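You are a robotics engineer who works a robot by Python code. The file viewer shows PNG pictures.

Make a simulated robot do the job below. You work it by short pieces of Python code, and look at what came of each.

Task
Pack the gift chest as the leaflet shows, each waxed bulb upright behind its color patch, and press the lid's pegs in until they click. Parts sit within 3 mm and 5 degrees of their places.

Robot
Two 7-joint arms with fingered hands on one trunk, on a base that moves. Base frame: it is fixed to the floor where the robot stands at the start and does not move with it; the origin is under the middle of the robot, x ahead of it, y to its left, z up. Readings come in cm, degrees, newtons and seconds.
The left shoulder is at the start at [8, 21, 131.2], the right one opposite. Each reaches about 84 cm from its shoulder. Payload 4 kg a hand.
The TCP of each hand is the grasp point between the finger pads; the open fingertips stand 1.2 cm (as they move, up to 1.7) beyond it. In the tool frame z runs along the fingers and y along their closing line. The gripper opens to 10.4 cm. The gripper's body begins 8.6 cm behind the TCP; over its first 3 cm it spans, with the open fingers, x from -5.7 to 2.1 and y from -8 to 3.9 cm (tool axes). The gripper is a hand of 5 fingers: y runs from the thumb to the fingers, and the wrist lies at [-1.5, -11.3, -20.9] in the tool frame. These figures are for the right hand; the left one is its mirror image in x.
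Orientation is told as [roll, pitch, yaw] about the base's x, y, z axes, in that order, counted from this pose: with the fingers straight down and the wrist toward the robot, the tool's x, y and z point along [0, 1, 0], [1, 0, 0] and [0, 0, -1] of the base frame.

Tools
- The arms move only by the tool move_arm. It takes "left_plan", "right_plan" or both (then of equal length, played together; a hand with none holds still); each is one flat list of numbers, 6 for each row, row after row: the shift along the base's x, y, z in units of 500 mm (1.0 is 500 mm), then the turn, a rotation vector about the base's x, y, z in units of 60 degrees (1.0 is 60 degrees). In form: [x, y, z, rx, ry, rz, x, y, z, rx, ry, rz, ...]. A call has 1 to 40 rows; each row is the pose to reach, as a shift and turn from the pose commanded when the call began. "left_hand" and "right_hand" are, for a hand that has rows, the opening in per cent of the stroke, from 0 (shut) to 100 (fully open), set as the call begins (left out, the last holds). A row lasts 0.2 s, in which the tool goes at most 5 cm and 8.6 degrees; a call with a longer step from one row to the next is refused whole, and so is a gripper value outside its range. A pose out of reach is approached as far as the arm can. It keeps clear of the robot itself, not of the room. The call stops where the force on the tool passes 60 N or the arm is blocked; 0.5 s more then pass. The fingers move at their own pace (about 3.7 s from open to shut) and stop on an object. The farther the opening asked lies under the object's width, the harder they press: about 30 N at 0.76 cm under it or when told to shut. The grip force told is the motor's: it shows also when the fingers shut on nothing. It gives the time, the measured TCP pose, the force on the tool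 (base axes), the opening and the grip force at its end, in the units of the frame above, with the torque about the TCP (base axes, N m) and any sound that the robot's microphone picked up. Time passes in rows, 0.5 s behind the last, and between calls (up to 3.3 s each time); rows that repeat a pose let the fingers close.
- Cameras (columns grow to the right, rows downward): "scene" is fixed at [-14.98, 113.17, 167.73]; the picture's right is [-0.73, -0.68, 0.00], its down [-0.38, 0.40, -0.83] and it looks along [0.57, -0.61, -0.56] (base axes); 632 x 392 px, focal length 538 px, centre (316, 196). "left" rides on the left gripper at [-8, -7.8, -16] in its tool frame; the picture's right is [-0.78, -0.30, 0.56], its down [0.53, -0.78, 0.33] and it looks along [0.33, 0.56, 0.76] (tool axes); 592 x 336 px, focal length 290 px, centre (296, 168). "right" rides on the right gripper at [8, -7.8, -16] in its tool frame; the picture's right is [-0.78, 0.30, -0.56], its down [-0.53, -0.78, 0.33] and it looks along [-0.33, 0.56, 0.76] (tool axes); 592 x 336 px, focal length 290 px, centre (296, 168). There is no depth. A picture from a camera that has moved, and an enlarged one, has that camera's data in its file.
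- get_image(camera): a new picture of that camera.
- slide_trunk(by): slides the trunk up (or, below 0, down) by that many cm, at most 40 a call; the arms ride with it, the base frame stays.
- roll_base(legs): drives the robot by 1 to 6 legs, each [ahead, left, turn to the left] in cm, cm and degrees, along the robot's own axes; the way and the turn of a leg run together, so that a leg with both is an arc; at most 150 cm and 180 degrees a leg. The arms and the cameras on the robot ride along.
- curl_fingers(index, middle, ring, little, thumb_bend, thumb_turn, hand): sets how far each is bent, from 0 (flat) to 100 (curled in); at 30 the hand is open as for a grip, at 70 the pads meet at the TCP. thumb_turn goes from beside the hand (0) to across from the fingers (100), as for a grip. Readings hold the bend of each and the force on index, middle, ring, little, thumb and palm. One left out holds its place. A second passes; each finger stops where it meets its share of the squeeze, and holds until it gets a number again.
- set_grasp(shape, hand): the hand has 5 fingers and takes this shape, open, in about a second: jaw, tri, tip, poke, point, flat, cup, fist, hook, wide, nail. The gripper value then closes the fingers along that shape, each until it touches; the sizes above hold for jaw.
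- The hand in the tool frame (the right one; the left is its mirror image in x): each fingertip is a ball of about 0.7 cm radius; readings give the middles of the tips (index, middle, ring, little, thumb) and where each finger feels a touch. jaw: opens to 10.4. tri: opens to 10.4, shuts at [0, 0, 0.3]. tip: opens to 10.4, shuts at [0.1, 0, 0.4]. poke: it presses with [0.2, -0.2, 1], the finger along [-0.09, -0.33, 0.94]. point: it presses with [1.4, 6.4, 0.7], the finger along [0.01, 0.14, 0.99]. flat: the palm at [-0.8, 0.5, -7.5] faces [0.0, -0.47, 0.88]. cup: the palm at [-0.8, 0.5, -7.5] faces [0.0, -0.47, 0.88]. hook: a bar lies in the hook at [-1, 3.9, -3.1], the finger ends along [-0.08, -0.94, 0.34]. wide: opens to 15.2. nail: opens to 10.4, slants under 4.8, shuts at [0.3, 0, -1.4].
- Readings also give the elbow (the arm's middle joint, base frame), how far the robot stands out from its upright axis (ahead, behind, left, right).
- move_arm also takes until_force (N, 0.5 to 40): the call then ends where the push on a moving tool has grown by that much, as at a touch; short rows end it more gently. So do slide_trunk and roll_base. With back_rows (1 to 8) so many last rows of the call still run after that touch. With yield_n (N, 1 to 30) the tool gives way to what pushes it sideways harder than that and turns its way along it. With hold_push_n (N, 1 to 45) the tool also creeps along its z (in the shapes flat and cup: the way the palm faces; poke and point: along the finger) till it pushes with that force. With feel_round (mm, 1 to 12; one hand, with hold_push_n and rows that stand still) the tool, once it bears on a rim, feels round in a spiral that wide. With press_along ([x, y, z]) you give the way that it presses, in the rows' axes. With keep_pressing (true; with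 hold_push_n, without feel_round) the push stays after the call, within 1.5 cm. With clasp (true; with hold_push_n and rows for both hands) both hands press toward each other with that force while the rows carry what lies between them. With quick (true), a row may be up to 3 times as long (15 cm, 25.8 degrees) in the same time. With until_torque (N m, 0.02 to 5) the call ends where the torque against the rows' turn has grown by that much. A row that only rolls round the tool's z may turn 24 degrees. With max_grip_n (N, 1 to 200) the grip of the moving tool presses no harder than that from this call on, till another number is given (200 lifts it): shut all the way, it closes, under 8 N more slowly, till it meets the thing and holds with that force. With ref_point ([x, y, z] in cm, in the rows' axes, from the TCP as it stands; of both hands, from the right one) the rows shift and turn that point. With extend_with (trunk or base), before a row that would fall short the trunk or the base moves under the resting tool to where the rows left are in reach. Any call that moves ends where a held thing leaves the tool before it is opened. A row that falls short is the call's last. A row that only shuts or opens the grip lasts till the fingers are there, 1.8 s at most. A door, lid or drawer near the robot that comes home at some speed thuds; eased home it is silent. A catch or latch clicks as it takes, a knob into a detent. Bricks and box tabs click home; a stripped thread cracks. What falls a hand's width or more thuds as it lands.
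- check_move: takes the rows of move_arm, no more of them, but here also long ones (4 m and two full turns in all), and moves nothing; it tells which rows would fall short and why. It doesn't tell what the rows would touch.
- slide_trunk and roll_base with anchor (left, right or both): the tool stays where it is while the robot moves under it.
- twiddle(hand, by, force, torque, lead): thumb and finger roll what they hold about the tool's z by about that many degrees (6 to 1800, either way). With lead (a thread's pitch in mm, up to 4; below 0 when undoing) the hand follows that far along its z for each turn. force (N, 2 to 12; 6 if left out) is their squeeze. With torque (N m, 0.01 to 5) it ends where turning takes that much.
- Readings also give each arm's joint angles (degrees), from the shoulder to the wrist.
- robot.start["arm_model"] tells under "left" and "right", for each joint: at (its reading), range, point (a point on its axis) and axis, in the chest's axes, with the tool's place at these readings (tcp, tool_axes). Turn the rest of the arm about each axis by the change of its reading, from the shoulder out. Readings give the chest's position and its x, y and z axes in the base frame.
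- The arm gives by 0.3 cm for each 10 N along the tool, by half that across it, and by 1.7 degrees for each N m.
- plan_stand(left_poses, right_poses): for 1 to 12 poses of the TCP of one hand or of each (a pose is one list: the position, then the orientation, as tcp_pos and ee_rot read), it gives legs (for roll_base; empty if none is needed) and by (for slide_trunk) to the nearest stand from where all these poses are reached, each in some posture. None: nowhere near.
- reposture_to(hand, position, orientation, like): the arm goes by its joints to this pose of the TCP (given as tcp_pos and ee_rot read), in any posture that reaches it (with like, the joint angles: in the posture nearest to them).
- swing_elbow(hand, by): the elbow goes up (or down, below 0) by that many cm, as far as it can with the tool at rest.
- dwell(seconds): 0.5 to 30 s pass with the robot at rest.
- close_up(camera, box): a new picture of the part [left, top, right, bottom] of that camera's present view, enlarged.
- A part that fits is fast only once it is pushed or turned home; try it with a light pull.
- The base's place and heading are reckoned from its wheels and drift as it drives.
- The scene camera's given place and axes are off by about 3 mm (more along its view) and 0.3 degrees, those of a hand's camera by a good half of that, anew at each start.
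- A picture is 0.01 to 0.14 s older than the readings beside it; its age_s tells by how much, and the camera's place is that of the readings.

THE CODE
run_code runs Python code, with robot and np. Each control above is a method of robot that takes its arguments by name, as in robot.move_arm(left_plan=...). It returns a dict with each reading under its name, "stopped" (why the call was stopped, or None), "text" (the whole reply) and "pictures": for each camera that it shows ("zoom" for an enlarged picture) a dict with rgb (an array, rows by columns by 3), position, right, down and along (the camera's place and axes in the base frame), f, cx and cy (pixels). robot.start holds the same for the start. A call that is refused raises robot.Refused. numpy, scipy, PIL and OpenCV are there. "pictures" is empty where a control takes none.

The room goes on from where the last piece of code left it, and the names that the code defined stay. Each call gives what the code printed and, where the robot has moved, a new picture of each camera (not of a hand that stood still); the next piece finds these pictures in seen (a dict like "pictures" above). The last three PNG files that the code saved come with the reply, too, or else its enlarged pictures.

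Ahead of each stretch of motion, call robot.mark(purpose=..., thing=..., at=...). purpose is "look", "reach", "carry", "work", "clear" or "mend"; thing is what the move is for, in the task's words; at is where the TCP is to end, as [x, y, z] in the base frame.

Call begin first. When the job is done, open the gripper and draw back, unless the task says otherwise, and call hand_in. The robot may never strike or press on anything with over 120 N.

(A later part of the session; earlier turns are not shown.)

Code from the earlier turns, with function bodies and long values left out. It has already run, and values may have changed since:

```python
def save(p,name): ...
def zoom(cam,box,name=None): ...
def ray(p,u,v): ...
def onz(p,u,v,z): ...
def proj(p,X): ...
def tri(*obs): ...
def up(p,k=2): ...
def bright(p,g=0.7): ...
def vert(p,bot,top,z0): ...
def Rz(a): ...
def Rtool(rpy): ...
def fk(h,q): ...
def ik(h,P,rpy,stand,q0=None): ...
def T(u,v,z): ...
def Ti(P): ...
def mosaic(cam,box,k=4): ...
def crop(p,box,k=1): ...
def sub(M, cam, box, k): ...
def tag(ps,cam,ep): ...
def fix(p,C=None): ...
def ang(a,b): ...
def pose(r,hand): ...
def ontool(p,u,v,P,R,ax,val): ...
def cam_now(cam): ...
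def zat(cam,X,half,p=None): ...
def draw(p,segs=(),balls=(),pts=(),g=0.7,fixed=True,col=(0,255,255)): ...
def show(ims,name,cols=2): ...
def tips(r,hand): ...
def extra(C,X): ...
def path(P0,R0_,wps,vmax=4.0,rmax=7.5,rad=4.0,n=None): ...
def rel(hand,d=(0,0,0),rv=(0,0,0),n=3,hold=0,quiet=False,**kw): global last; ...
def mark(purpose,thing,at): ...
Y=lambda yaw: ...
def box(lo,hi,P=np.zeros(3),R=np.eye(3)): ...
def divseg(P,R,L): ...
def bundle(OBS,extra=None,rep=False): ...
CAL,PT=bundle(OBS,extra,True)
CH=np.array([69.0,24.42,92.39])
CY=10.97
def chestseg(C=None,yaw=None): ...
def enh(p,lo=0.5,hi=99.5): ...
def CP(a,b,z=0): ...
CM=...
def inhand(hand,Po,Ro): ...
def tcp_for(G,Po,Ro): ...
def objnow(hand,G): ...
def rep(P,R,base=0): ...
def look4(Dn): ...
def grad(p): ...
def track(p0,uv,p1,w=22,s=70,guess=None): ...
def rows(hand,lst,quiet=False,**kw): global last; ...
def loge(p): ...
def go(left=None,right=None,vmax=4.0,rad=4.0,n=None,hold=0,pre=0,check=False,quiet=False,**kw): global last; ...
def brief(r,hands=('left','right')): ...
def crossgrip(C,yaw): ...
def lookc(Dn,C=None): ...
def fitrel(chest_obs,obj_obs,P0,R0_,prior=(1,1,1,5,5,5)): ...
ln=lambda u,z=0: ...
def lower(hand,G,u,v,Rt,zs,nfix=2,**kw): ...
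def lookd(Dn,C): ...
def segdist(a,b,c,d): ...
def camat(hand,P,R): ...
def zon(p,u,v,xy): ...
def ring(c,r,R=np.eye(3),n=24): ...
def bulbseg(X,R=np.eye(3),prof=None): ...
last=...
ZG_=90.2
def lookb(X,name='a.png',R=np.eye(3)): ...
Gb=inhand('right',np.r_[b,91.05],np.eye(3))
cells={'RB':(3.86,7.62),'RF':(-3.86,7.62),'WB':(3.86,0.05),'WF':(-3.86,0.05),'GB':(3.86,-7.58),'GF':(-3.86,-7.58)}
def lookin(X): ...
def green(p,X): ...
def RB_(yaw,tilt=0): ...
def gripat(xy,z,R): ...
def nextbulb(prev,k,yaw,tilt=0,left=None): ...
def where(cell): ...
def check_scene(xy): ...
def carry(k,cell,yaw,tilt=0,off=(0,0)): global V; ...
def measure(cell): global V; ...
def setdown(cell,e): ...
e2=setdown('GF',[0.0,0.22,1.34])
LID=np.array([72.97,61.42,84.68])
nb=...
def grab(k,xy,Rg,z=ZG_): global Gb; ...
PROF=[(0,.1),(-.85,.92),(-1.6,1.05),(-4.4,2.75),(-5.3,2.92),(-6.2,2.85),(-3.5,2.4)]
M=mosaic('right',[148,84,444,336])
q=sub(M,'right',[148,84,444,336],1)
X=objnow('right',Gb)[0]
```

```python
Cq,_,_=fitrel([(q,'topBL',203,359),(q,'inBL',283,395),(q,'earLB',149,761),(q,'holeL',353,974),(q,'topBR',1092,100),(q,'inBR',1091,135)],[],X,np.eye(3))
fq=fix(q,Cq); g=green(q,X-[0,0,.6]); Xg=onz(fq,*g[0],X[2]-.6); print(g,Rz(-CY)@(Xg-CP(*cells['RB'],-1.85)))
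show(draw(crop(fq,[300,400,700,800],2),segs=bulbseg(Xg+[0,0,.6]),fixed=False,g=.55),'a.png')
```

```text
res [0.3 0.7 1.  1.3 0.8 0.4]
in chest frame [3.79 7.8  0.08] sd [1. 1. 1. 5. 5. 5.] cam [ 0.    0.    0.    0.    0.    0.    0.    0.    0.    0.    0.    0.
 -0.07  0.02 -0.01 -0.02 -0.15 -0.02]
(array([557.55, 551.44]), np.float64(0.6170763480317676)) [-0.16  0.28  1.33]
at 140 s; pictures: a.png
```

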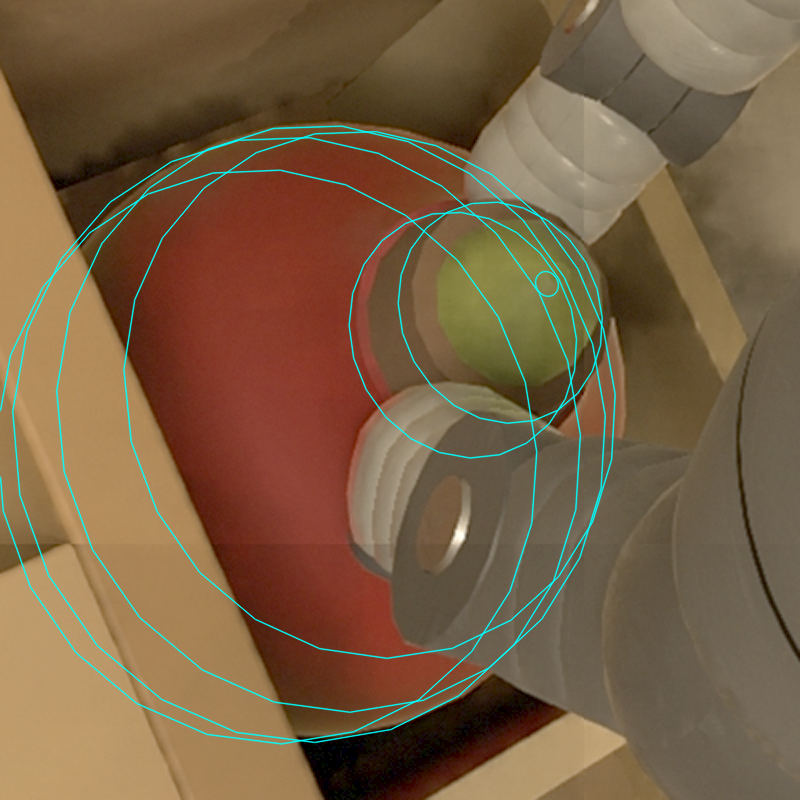

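```python
q_prev=q
e2=setdown('RB',[-0.13,0.19,1.33])
M=mosaic('right',[148,84,444,336]); q=sub(M,'right',[148,84,444,336],1); X=objnow('right',Gb)[0]
show(draw(q,pts=[CP(*CM[k]) for k in CM],g=.55),'b.png')
```

```text
t 140.8 stopped None
  right [71.45, 32.36, 90.17] [7.6, 0.2, -38.1] F [-1.2, -0.3, -0.8] M [-0.01, -0.01, 0.0] gap 1.25 grip 7.8 [7.1, 0.0, 0.1, 0.0, 7.4, 0.0] 
   tips [[0.08, 1.23, 0.38], [-0.81, -0.3, -5.9], [0.08, -1.72, 0.29]] q [-8.7, 21.6, -29.5, 83.5, -26.0, -92.4, 85.9]
   right_touch [[0.09, 0.74, 0.52], None, None, None, [0.12, -1.1, 0.38]]
by arm [ 4.07  7.56 -1.98] single [('right', array([ 3.79,  7.66, -1.98]))]
error [-0.07  0.04 -0.13]
at 141 s; pictures: scene, right, a.png, b.png
```

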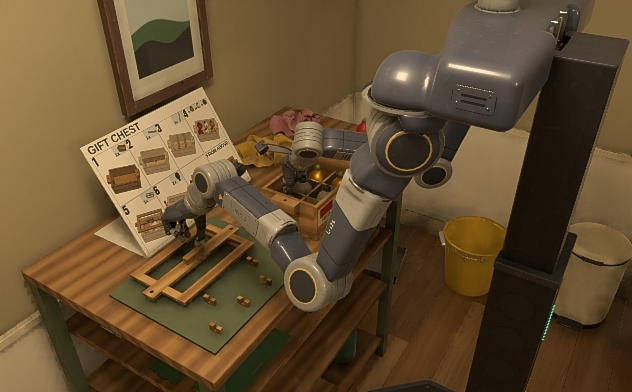

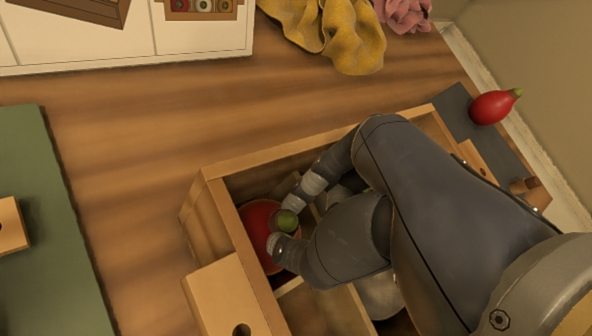

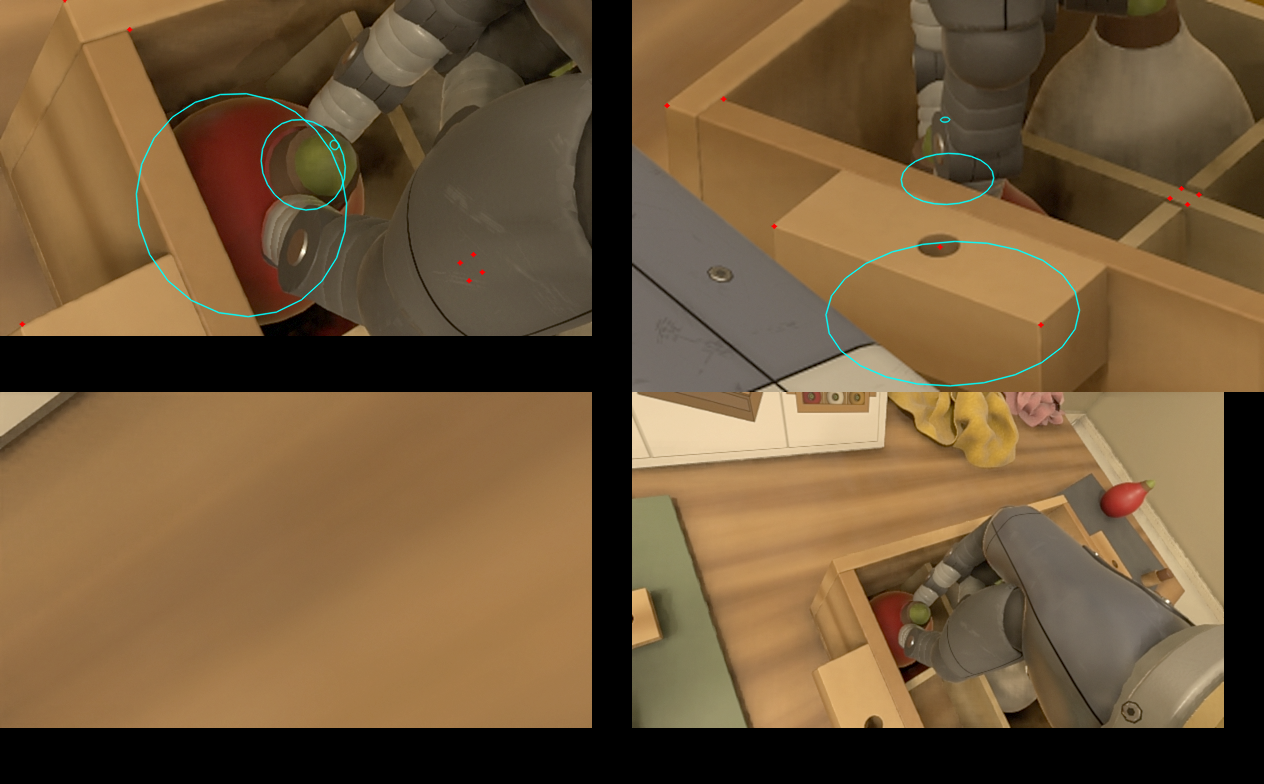

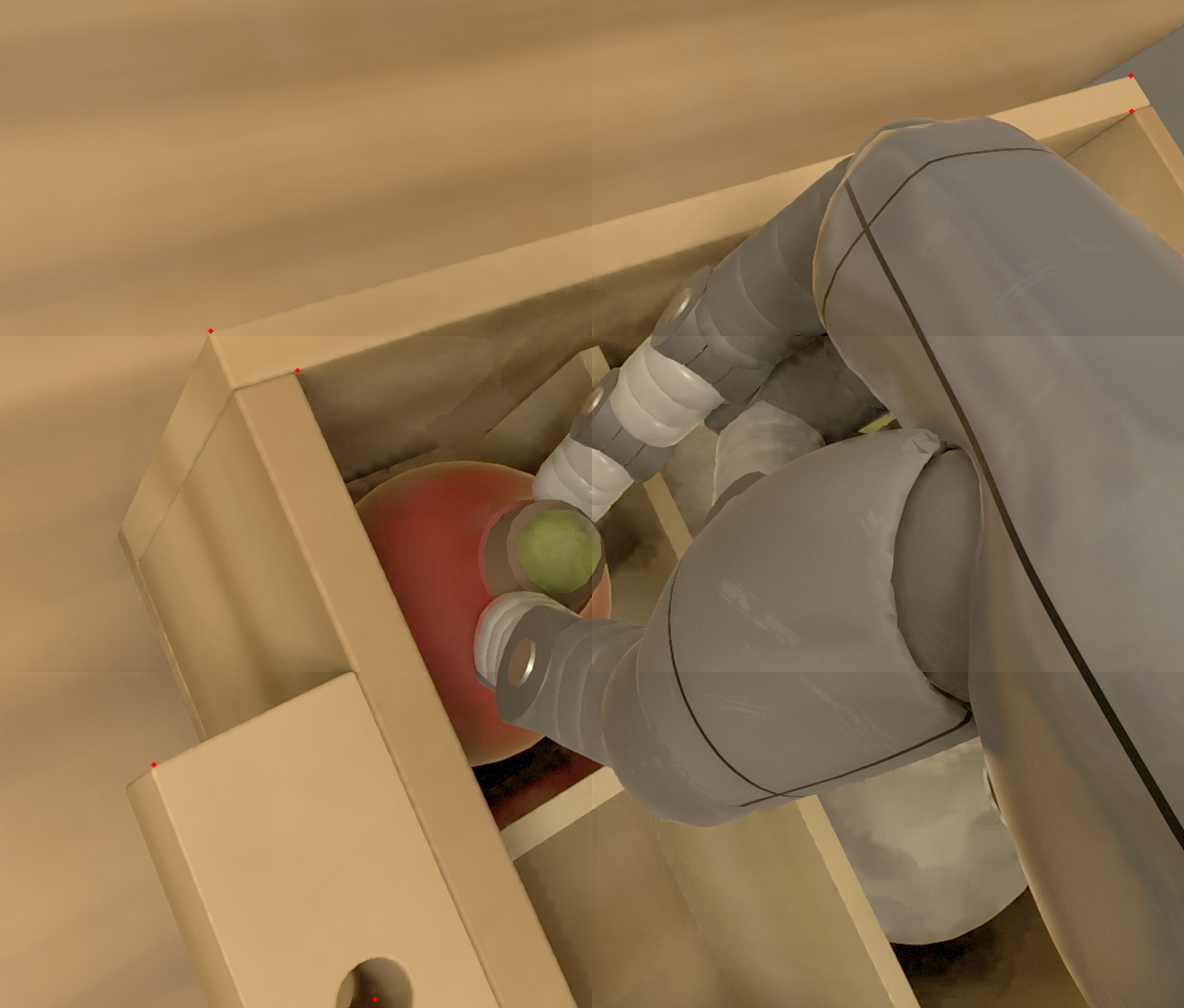

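```python
nb=nextbulb('R','R2',-15,0); where('RB'); check_scene(nb[0])
```

```text
17 every row is in reach
released 2.44 [0.0, 0.0, 0.0, 0.0, 0.0, 0.0]
t 146.7 stopped None
  right [83.42, -14.92, 93.54] [0.3, -0.4, -15.2] F [1.1, -0.2, 0.0] M [0.01, -0.03, 0.02] gap 2.44 grip 0.0 [0.0, 0.0, 0.1, 0.0, 0.0, 0.1] 
   tips [[-0.01, 2.08, 0.48], [-0.78, -0.41, -4.74], [0.02, -2.11, 0.29]] q [46.1, 39.5, -5.3, 61.6, 13.7, -64.9, -16.1]
R2 seen at [ 83.58 -15.02  90.45] was [83.42, -14.85] 0.606649750376978
RB [('scene', array([-0.06, -0.  ,  0.  ]), np.float64(0.58))]
tri [ 83.59 -14.93  90.56] [0.051619474920285825, 0.0516194749203172] 0.5506386608565358
at 147 s; pictures: scene, right, a.png
```

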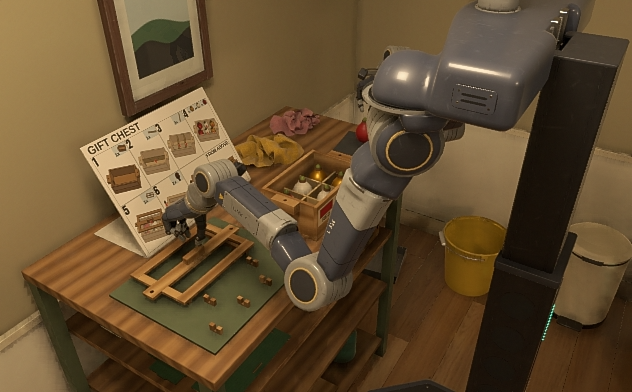

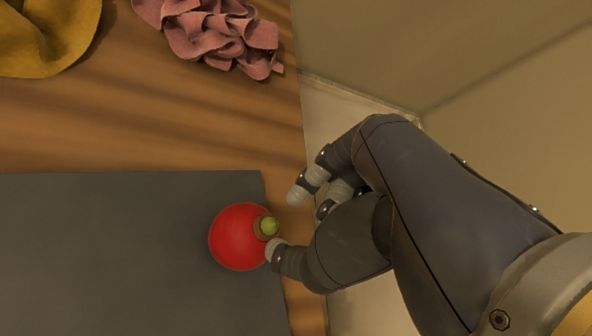

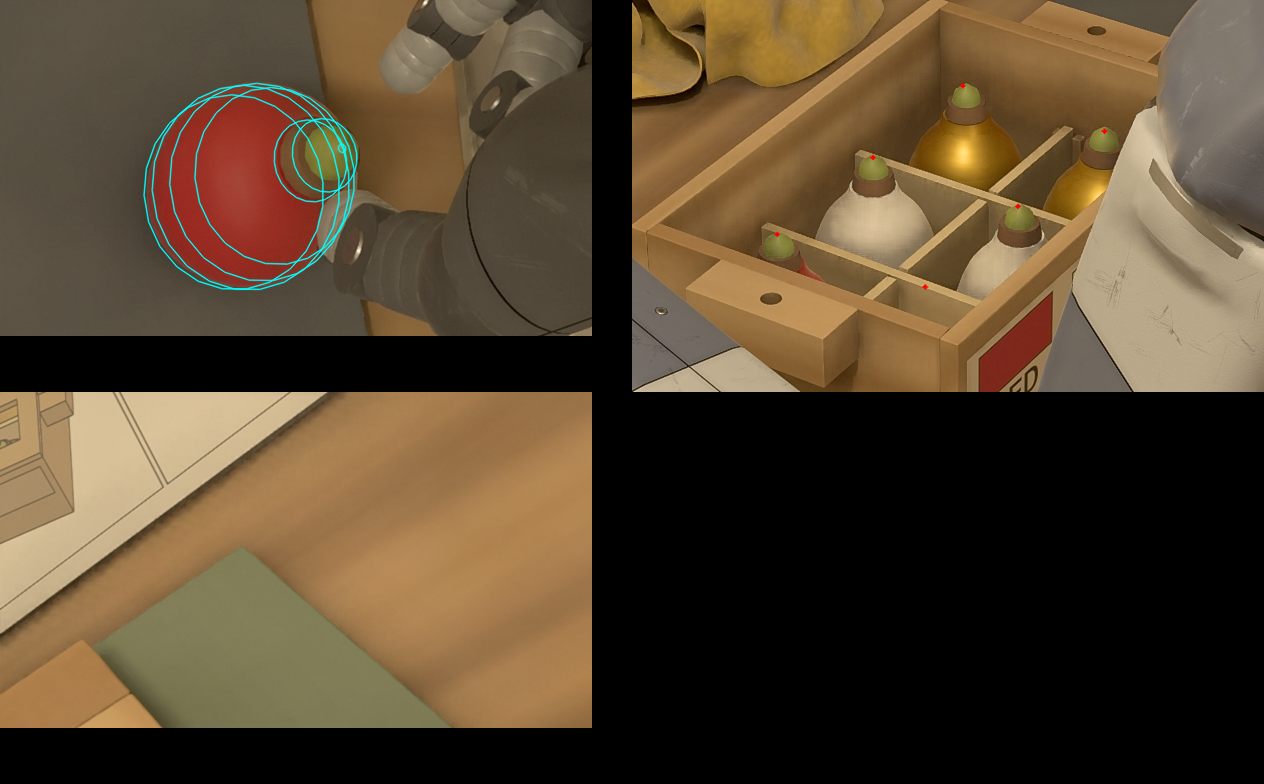

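```python
if grab('R2',np.array([83.55,-14.9]),nb[1]):
    e=carry('R2','RF',-33,0,off=(0.12,-0.08))
    M=mosaic('right',[148,0,444,336]); q=sub(M,'right',[148,40,444,336],1); X=objnow('right',Gb)[0]
    show(draw(q,pts=[CP(*CM[k]) for k in CM],g=.55),'b.png')
```

```text
at [ 83.62 -14.85  90.15] neck in tool [-0.16  0.22  0.32]
gap 1.41 [4.9, 0.0, 0.1, 0.1, 4.4, 0.1] [[-0.08, 0.9, 0.61], None, None, None, [-0.16, -1.11, 0.43]]
20 every row is in reach
t 155.6 stopped None
  right [63.81, 30.99, 91.69] [0.0, 0.1, -32.7] F [-0.1, 0.3, -1.3] M [0.03, -0.01, 0.0] gap 1.34 grip 8.0 [7.2, 0.0, 0.0, 0.0, 7.1, 0.1] 
   tips [[0.13, 1.28, 0.4], [-0.76, -0.17, -5.88], [0.05, -1.64, 0.33]] q [-32.1, 12.5, -6.8, 95.7, -35.7, -100.4, 73.7]
   right_touch [[-0.07, 0.88, 0.47], None, None, None, [-0.14, -1.16, 0.41]]
Traceback (most recent call last):
  File "code64", line 18, in carry
    return measure(cell)
  File "code64", line 21, in measure
    X=objnow('right',Gb)[0]; V=lookin(X); Xc=X-[0,0,.6]; gs=[(p,green(p,Xc)) for p in V]
                               ~~~~~~^^^
  File "code61", line 6, in lookin
    show([draw(p,segs=bulbseg(X,prof=[PROF[0],PROF[2],PROF[4]]),pts=cs) for p in (a,b_,c_)]+[bright(cam_now('right'))['rgb']],'a.png'); return a,b_,c_
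          ~~~~^^^^^^^^^^^^^^^^^^^^^^^^^^^^^^^^^^^^^^^^^^^^^^^^^^^^^^^^^
  File "code15", line 10, in draw
    for a,b in segs: cv2.line(im,I(proj(q,a)),I(proj(q,b)),col,1,cv2.LINE_AA,4)
                     ~~~~~~~~^^^^^^^^^^^^^^^^^^^^^^^^^^^^^^^^^^^^^^^^^^^^^^^^^^
cv2.error: OpenCV(4.12.0) :-1: error: (-5:Bad argument) in function 'line'
> Overload resolution failed:
>  - Can't parse 'pt2'. Sequence item with index 0 has a wrong type
>  - Can't parse 'pt2'. Sequence item with index 0 has a wrong type
at 156 s; pictures: scene, right, 693_zoom.png, 695_zoom.png, 697_zoom.png
```

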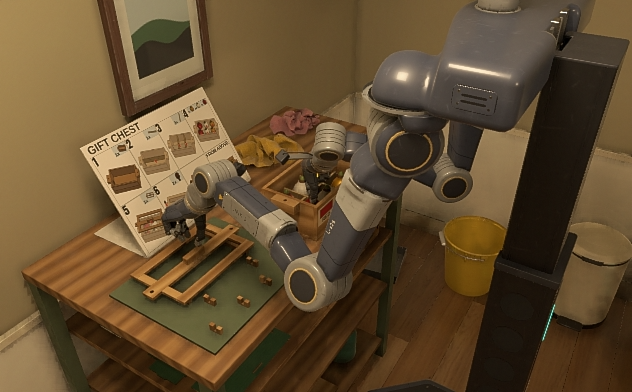

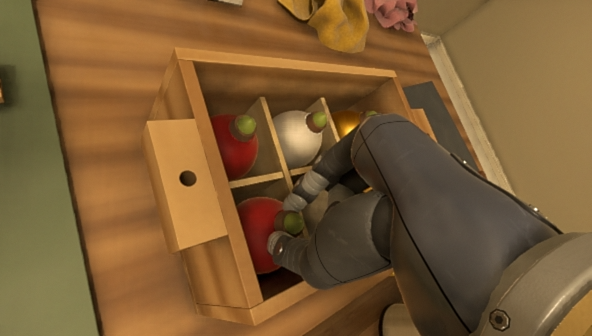

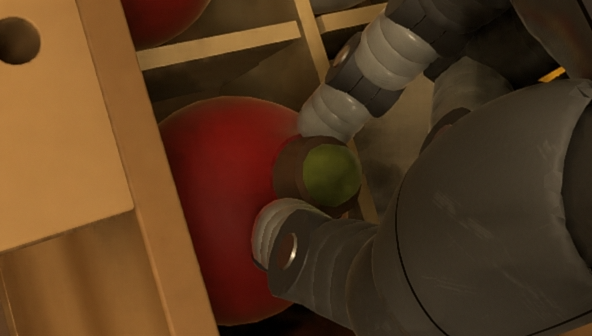

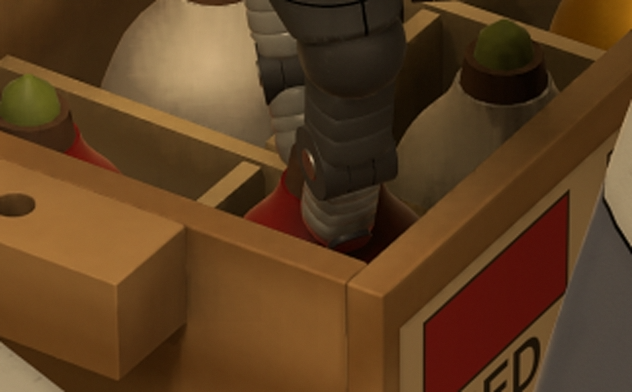

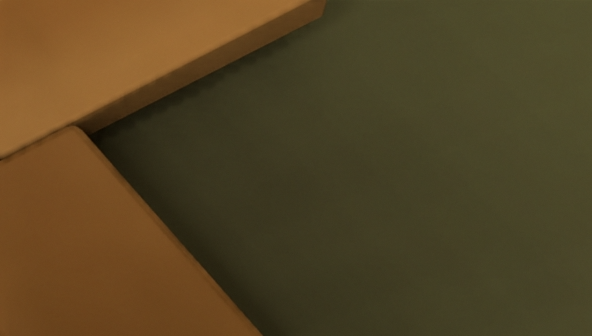

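```python
def lookin(X):
    a=zat('right',X-[0,0,2],99); b_=zat('scene',X-[0,0,2],27)
    show([draw(p,segs=bulbseg(X,prof=[PROF[0],PROF[2],PROF[4]]),pts=[CP(*CM[k]) for k in CM]) for p in (a,b_)],'a.png'); return a,b_
M=mosaic('right',[148,0,444,336]); q=sub(M,'right',[148,40,444,336],1); X=objnow('right',Gb)[0]
show(draw(q,pts=[CP(*CM[k]) for k in CM],g=.55),'b.png')
```

```text
at 156 s; pictures: b.png
```

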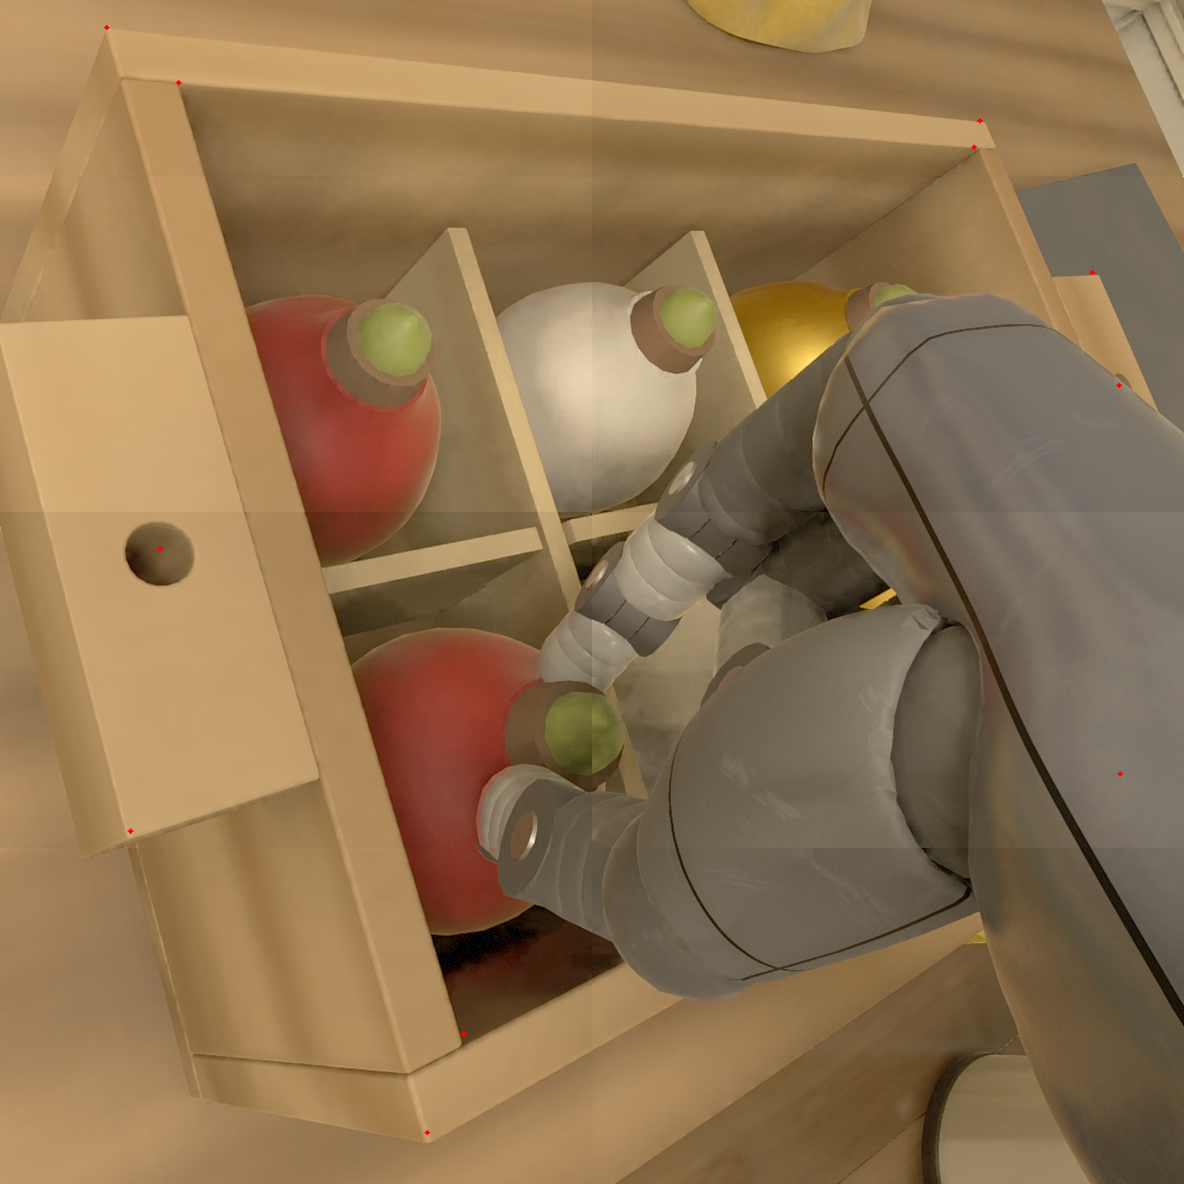

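```python
Cq,_,_=fitrel([(q,'topBL',107,29),(q,'inBL',179,84),(q,'earLF',127,838),(q,'holeL',159,554),(q,'topBR',986,122),(q,'inBR',980,148),(q,'topFL',427,1142),(q,'inFL',462,1044),(q,'earRB',1098,275)],[],X,np.eye(3))
fq=fix(q,Cq); g=green(q,X-[0,0,.6]); Xg=onz(fq,*g[0],X[2]-.68); print(g,Rz(-CY)@(Xg-CP(*cells['RF'],-1.93)))
for c in ('RB','WB'):
    Xc=CP(*cells[c],-1.9); s=zat('scene',Xc,27); Xt,er=tri((fq,*green(q,Xc)[0]),(fix(s),*green(s,Xc)[0])); print(c,Rz(-CY)@(Xt-Xc),er)
show(draw(crop(fq,[300,580,700,980],2),segs=bulbseg(Xg+[0,0,.68]),fixed=False,g=.55),'a.png')
```

```text
res [0.4 0.3 0.9 0.8 0.8 0.8 1.1 1.5 0.5]
in chest frame [-3.79  7.41  0.22] sd [1. 1. 1. 5. 5. 5.] cam [ 0.    0.    0.    0.    0.    0.    0.    0.    0.    0.    0.    0.
  0.03 -0.08  0.12  0.   -0.21 -0.12]
(array([581.7 , 730.49]), np.float64(0.581586508931564)) [-0.17 -0.2   1.47]
RB [-0.16  0.11  0.1 ] [0.00841588793362115, 0.008415887933611333]
WB [-0.13  0.3   0.23] [0.01714050111510433, 0.017140501115119975]
at 156 s; pictures: a.png
```

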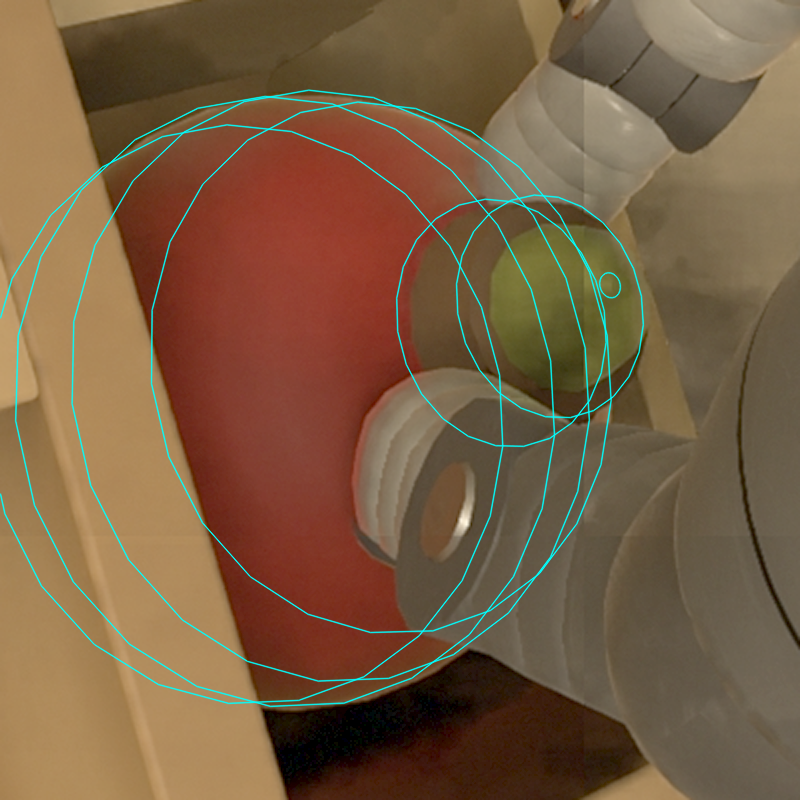

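```python
q_prev=q; picks=[('topBL',107,29),('inBL',179,84),('earLF',127,838),('holeL',159,554),('topBR',986,122),('topFL',427,1142),('inFL',462,1044)]
e2=setdown('RF',[-0.19,-0.24,1.45])
M=mosaic('right',[148,0,444,336]); q=sub(M,'right',[148,0,444,336],1); X=objnow('right',Gb)[0]
co=[]
for n,u,v in picks:
    a,b_,sc=track(q_prev,(u,v),q,w=45 if 'hole' in n else 22,s=25,guess=proj(fix(q),CP(*CM[n]))); print(n,a,b_,round(sc,2))
    if sc>.6: co.append((q,n,a,b_))
Cq,_,_=fitrel(co,[],X,np.eye(3)); fq=fix(q,Cq)
for c in ('RF','RB','WB'):
    Xc=CP(*cells[c],-1.98); print(c,Rz(-CY)@(onz(fq,*green(q,Xc)[0],Xc[2])-Xc))
show(draw(crop(fq,[100,300,1000,1200],1.2),segs=sum([bulbseg(CP(*cells[c],-1.28),prof=PROF[:3]+[PROF[4]]) for c in ('RF','RB','WB')],[]),fixed=False,g=.55),'a.png')
```

```text
t 156.9 stopped None
  right [63.9, 31.33, 90.19] [0.1, 0.1, -32.7] F [-0.3, 0.6, 1.3] M [0.05, -0.02, 0.04] gap 1.34 grip 7.8 [7.7, 0.0, 0.0, 0.1, 7.6, 0.1] 
   tips [[0.13, 1.28, 0.4], [-0.76, -0.17, -5.88], [0.05, -1.64, 0.33]] q [-32.3, 12.1, -6.9, 93.1, -35.5, -98.0, 75.8]
   right_touch [[-0.13, 0.9, 0.49], None, None, None, [-0.05, -1.09, 0.36]]
by arm [-3.64  7.73 -1.88] single [('right', array([-3.87,  7.67, -1.88]))]
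error [-0.01  0.05 -0.03]
topBL 156 135 0.88
inBL 232 195 0.95
earLF 192 989 0.82
holeL 219 688 0.87
topBR 1040 256 0.95
topFL 510 1315 0.93
inFL 543 1210 0.95
res [0.5 0.3 0.8 1.3 0.8 1.7 1.6]
in chest frame [-3.64  7.73 -1.28] sd [1. 1. 1. 5. 5. 5.] cam [ 0.    0.    0.    0.    0.    0.    0.    0.    0.    0.    0.    0.
 -0.07 -0.05  0.08 -0.11 -0.25 -0.01]
RF [0.05 0.15 0.  ]
RB [-0.08 -0.02  0.  ]
WB [ 0.02 -0.06  0.  ]
at 157 s; pictures: scene, right, a.png
```

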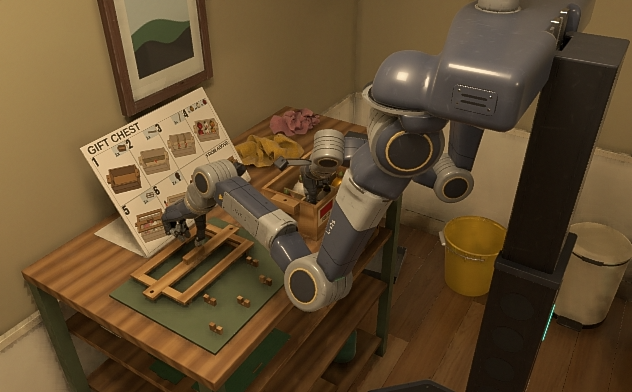

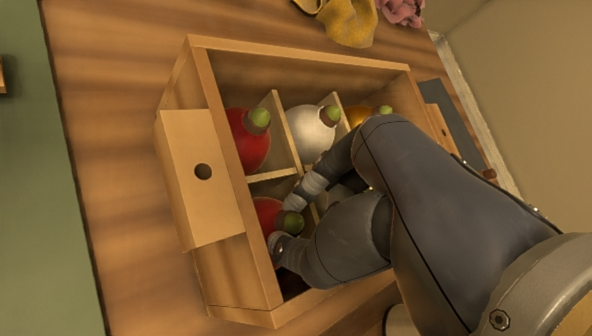

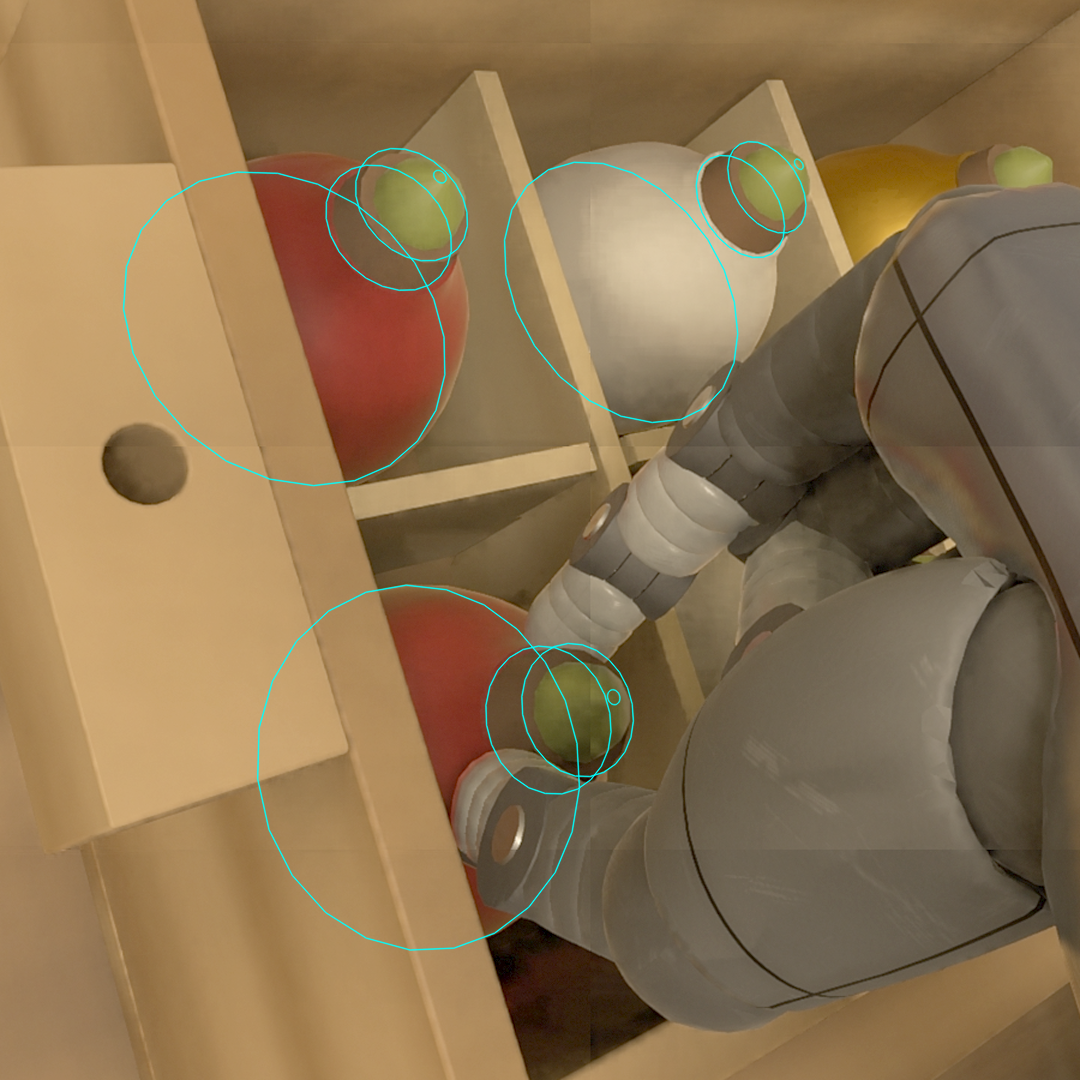

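```python
PEG1=PT['peg1'].copy()
P,R=pose(last,'right')
w=[(np.r_[P[:2],98],R),([66.8,-4,101],Y(55))]
print(np.round(proj(camat('right',np.array(w[-1][0],float),w[-1][1]),[CP(*c,-1) for c in cells.values()]+[CP(0,-13.45)])))
if go(right=w,check=True):
    mark('clear','red waxed bulb',w[0][0]); rel('right',n=1,right_hand=25,quiet=True); print('released',last['right_finger_gap'],last['right_finger forces'])
    mark('reach','peg',w[-1][0]); go(right=w,rad=3)
    s6=up(zat('scene',CP(0,0,-2),50)); show(draw(s6,pts=[CP(*c,-1.28) for c in cells.values()]+[CP(*CM[k]) for k in CM]),'a.png')
    M=mosaic('right',[0,0,444,168]); q=sub(M,'right',[40,0,330,168],1.15); show(draw(q,pts=[CP(*c,-1.28) for c in cells.values()]+[CP(*CM[k]) for k in CM]),'b.png')
    M=mosaic('left',[150,84,592,336]); l8=sub(M,'left',[190,84,592,336],.85); RL=Rz(11.15)
    hb=box([-.9,-3,0],[.9,3,2],LID,RL); s8=zat('scene',LID,40)
    show([draw(l8,segs=hb,pts=[PT[k] for k in PT if k.startswith('lid')]),draw(s8,segs=hb)],'c.png',cols=1)
```

```text
[[224. -41.]
 [165. -58.]
 [243.   7.]
 [184.  -4.]
 [263.  58.]
 [205.  55.]
 [256.  97.]]
16 every row is in reach
released 2.39 [0.0, 0.1, 0.1, 0.1, 0.0, 0.1]
t 162.8 stopped None
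  right [66.91, -3.94, 101.06] [0.1, 0.1, 55.1] F [-0.3, 0.0, -0.2] M [0.0, 0.01, 0.01] gap 2.4 grip 0.2 [0.0, 0.0, 0.0, 0.0, 0.0, 0.0] 
   tips [[0.01, 2.15, 0.45], [-0.84, -0.37, -4.81], [-0.06, -2.13, 0.27]] q [59.0, 32.3, -9.7, 89.6, 47.8, -115.4, -70.8]
at 163 s; pictures: scene, right, a.png, b.png, c.png
```

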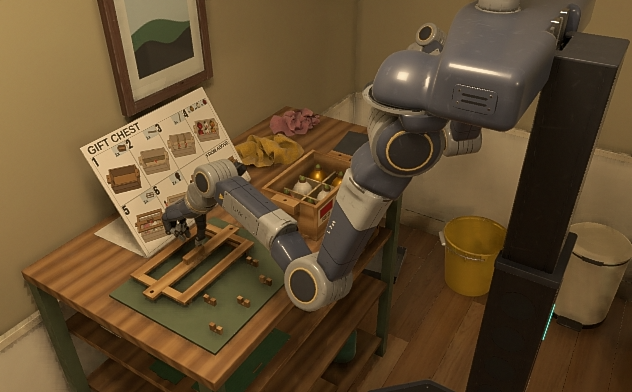

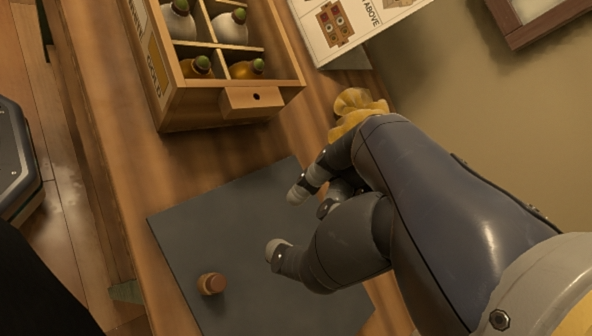

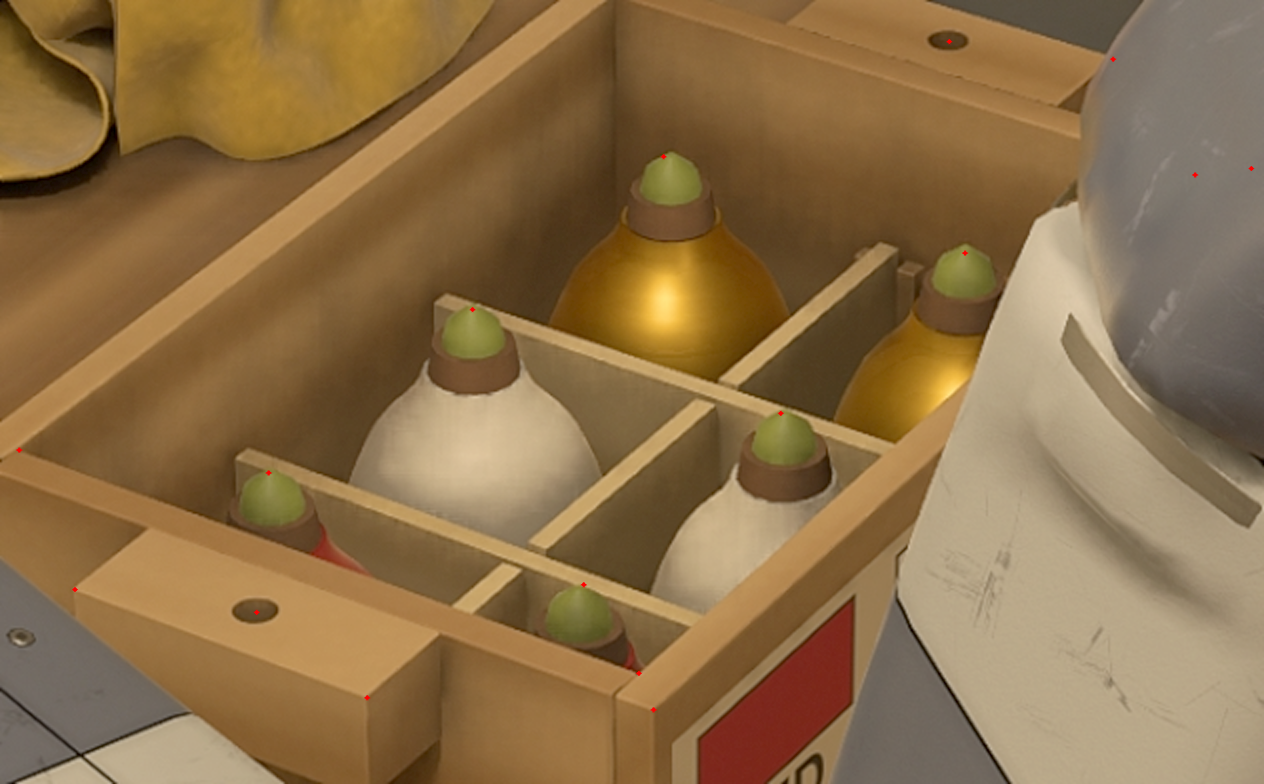

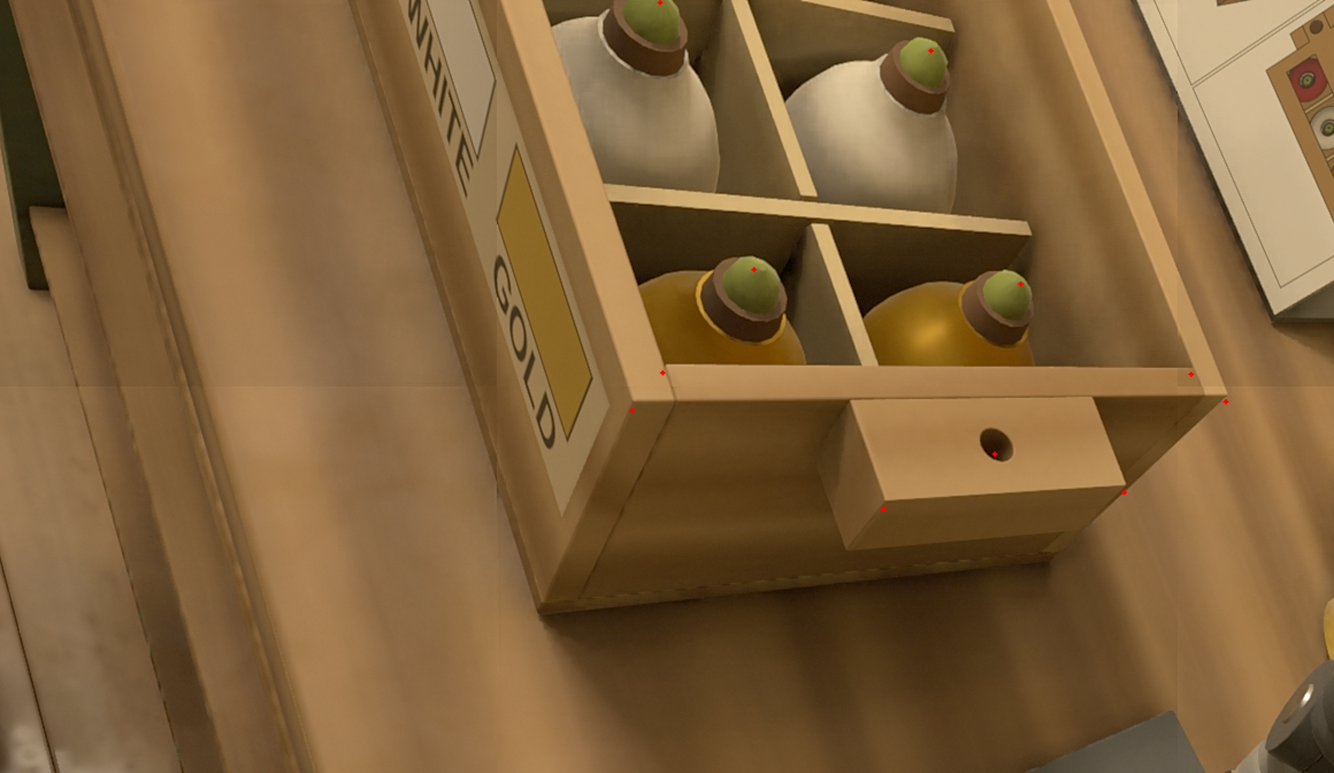

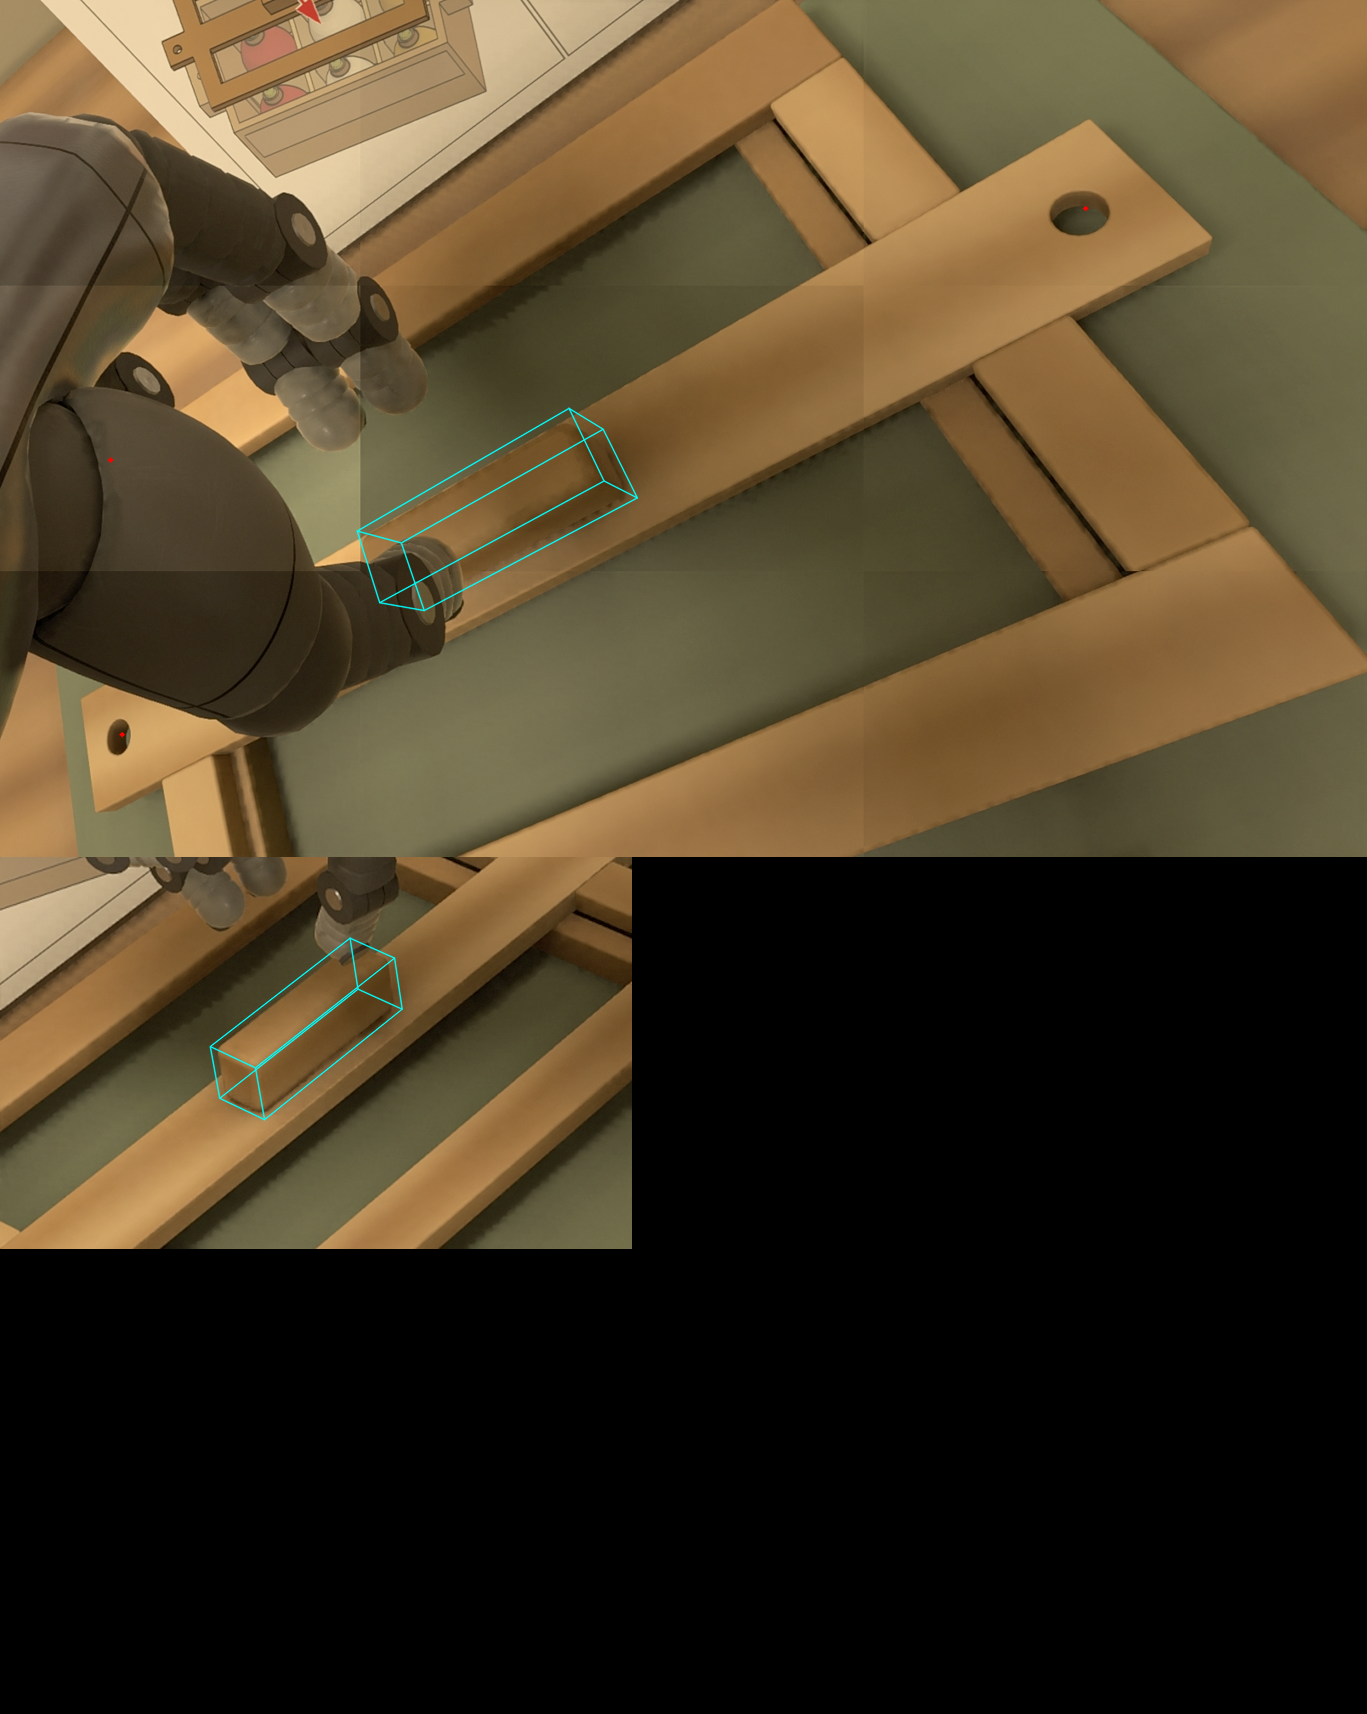

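```python
coR=[(q,'topFR',632,403),(q,'inFR',664,364),(q,'topBR',1227,393),(q,'inBR',1190,367),(q,'holeR',996,445),(q,'earRF',885,500),(q,'earRB',1126,484)]
Cq,_,_=fitrel(coR,[],CH,np.eye(3)); fq=fix(q,Cq)
for c in ('GF','GB','WB','WF'):
    Xc=CP(*cells[c],-1.9); Xt,er=tri((fq,*green(q,Xc)[0]),(fix(s6),*green(s6,Xc)[0])); print(c,Rz(-CY)@(Xt-CH),er)
for c in cells:
    Xc=CP(*cells[c],-1.9); print(c,Rz(-CY)@(onz(fix(s6),*green(s6,Xc)[0],Xc[2])-CH))
print([Rz(-CY)@(onz(fq,u,v,CH[2]-4.05)-CH) for u,v in [(1026,221),(1032,236),(605,184),(610,201)]])
LM={k:Rz(-11.15)@(PT[k]-LID) for k in PT if k.startswith('lid') or k=='tabRB'}; print(LM)
f=fix(l8); print([Rz(-11.15)@(onz(f,u,v,LID[2])-LID) for u,v in [(1080,213),(119,737),(1090,119),(1213,238),(80,698),(96,812),(1049,213),(1111,213),(1080,190),(1080,236)]])
```

```text
res [1.3 0.5 0.7 2.1 0.7 0.6 1. ]
in chest frame [0. 0. 0.] sd [1. 1. 1. 5. 5. 5.] cam [ 0.    0.    0.    0.    0.    0.    0.    0.    0.    0.    0.    0.
 -0.03  0.11 -0.   -0.15 -0.02  0.08]
GF [-3.82 -7.6  -1.82] [0.004734163264320641, 0.004734163264296807]
GB [ 3.63 -7.57 -1.84] [0.02459208788311487, 0.024592087883089964]
WB [ 3.84  0.06 -1.88] [0.007169961130914322, 0.007169961130924147]
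WF [-3.92  0.02 -1.92] [0.007715486486923456, 0.00771548648693513]
RB [ 3.8   7.62 -1.9 ]
RF [-3.88  7.84 -1.9 ]
WB [ 3.86  0.04 -1.9 ]
WF [-3.95  0.05 -1.9 ]
GB [ 3.72 -7.67 -1.9 ]
GF [-3.77 -7.72 -1.9 ]
[array([ 7.26, -3.45, -4.05]), array([ 7.26, -3.99, -4.05]), array([-5.58, -3.44, -4.05]), array([-5.59, -3.93, -4.05])]
{'lidHR': array([ -0.  , -13.46,   0.  ]), 'lidHL': array([-0.  , 13.45, -0.  ]), 'lidFR': array([ -8.38, -12.14,  -0.01]), 'lidFL': array([-8.42, 12.11, -0.01]), 'lidBL': array([ 8.29, 12.18, -0.01]), 'lidBR': array([  8.31, -12.11,  -0.  ]), 'tabRB': array([  1.58, -14.75,  -0.  ])}
[array([ -0.02, -13.33,   0.  ]), array([-0.02, 13.59,  0.  ]), array([  1.56, -14.61,   0.  ]), array([ -1.61, -14.6 ,   0.  ]), array([ 1.61, 14.92,  0.  ]), array([-1.59, 14.86,  0.  ]), array([  0.27, -12.94,   0.  ]), array([ -0.32, -13.71,   0.  ]), array([  0.38, -13.61,   0.  ]), array([ -0.42, -13.06,   0.  ])]
at 163 s; pictures: none, as the robot has not moved
```

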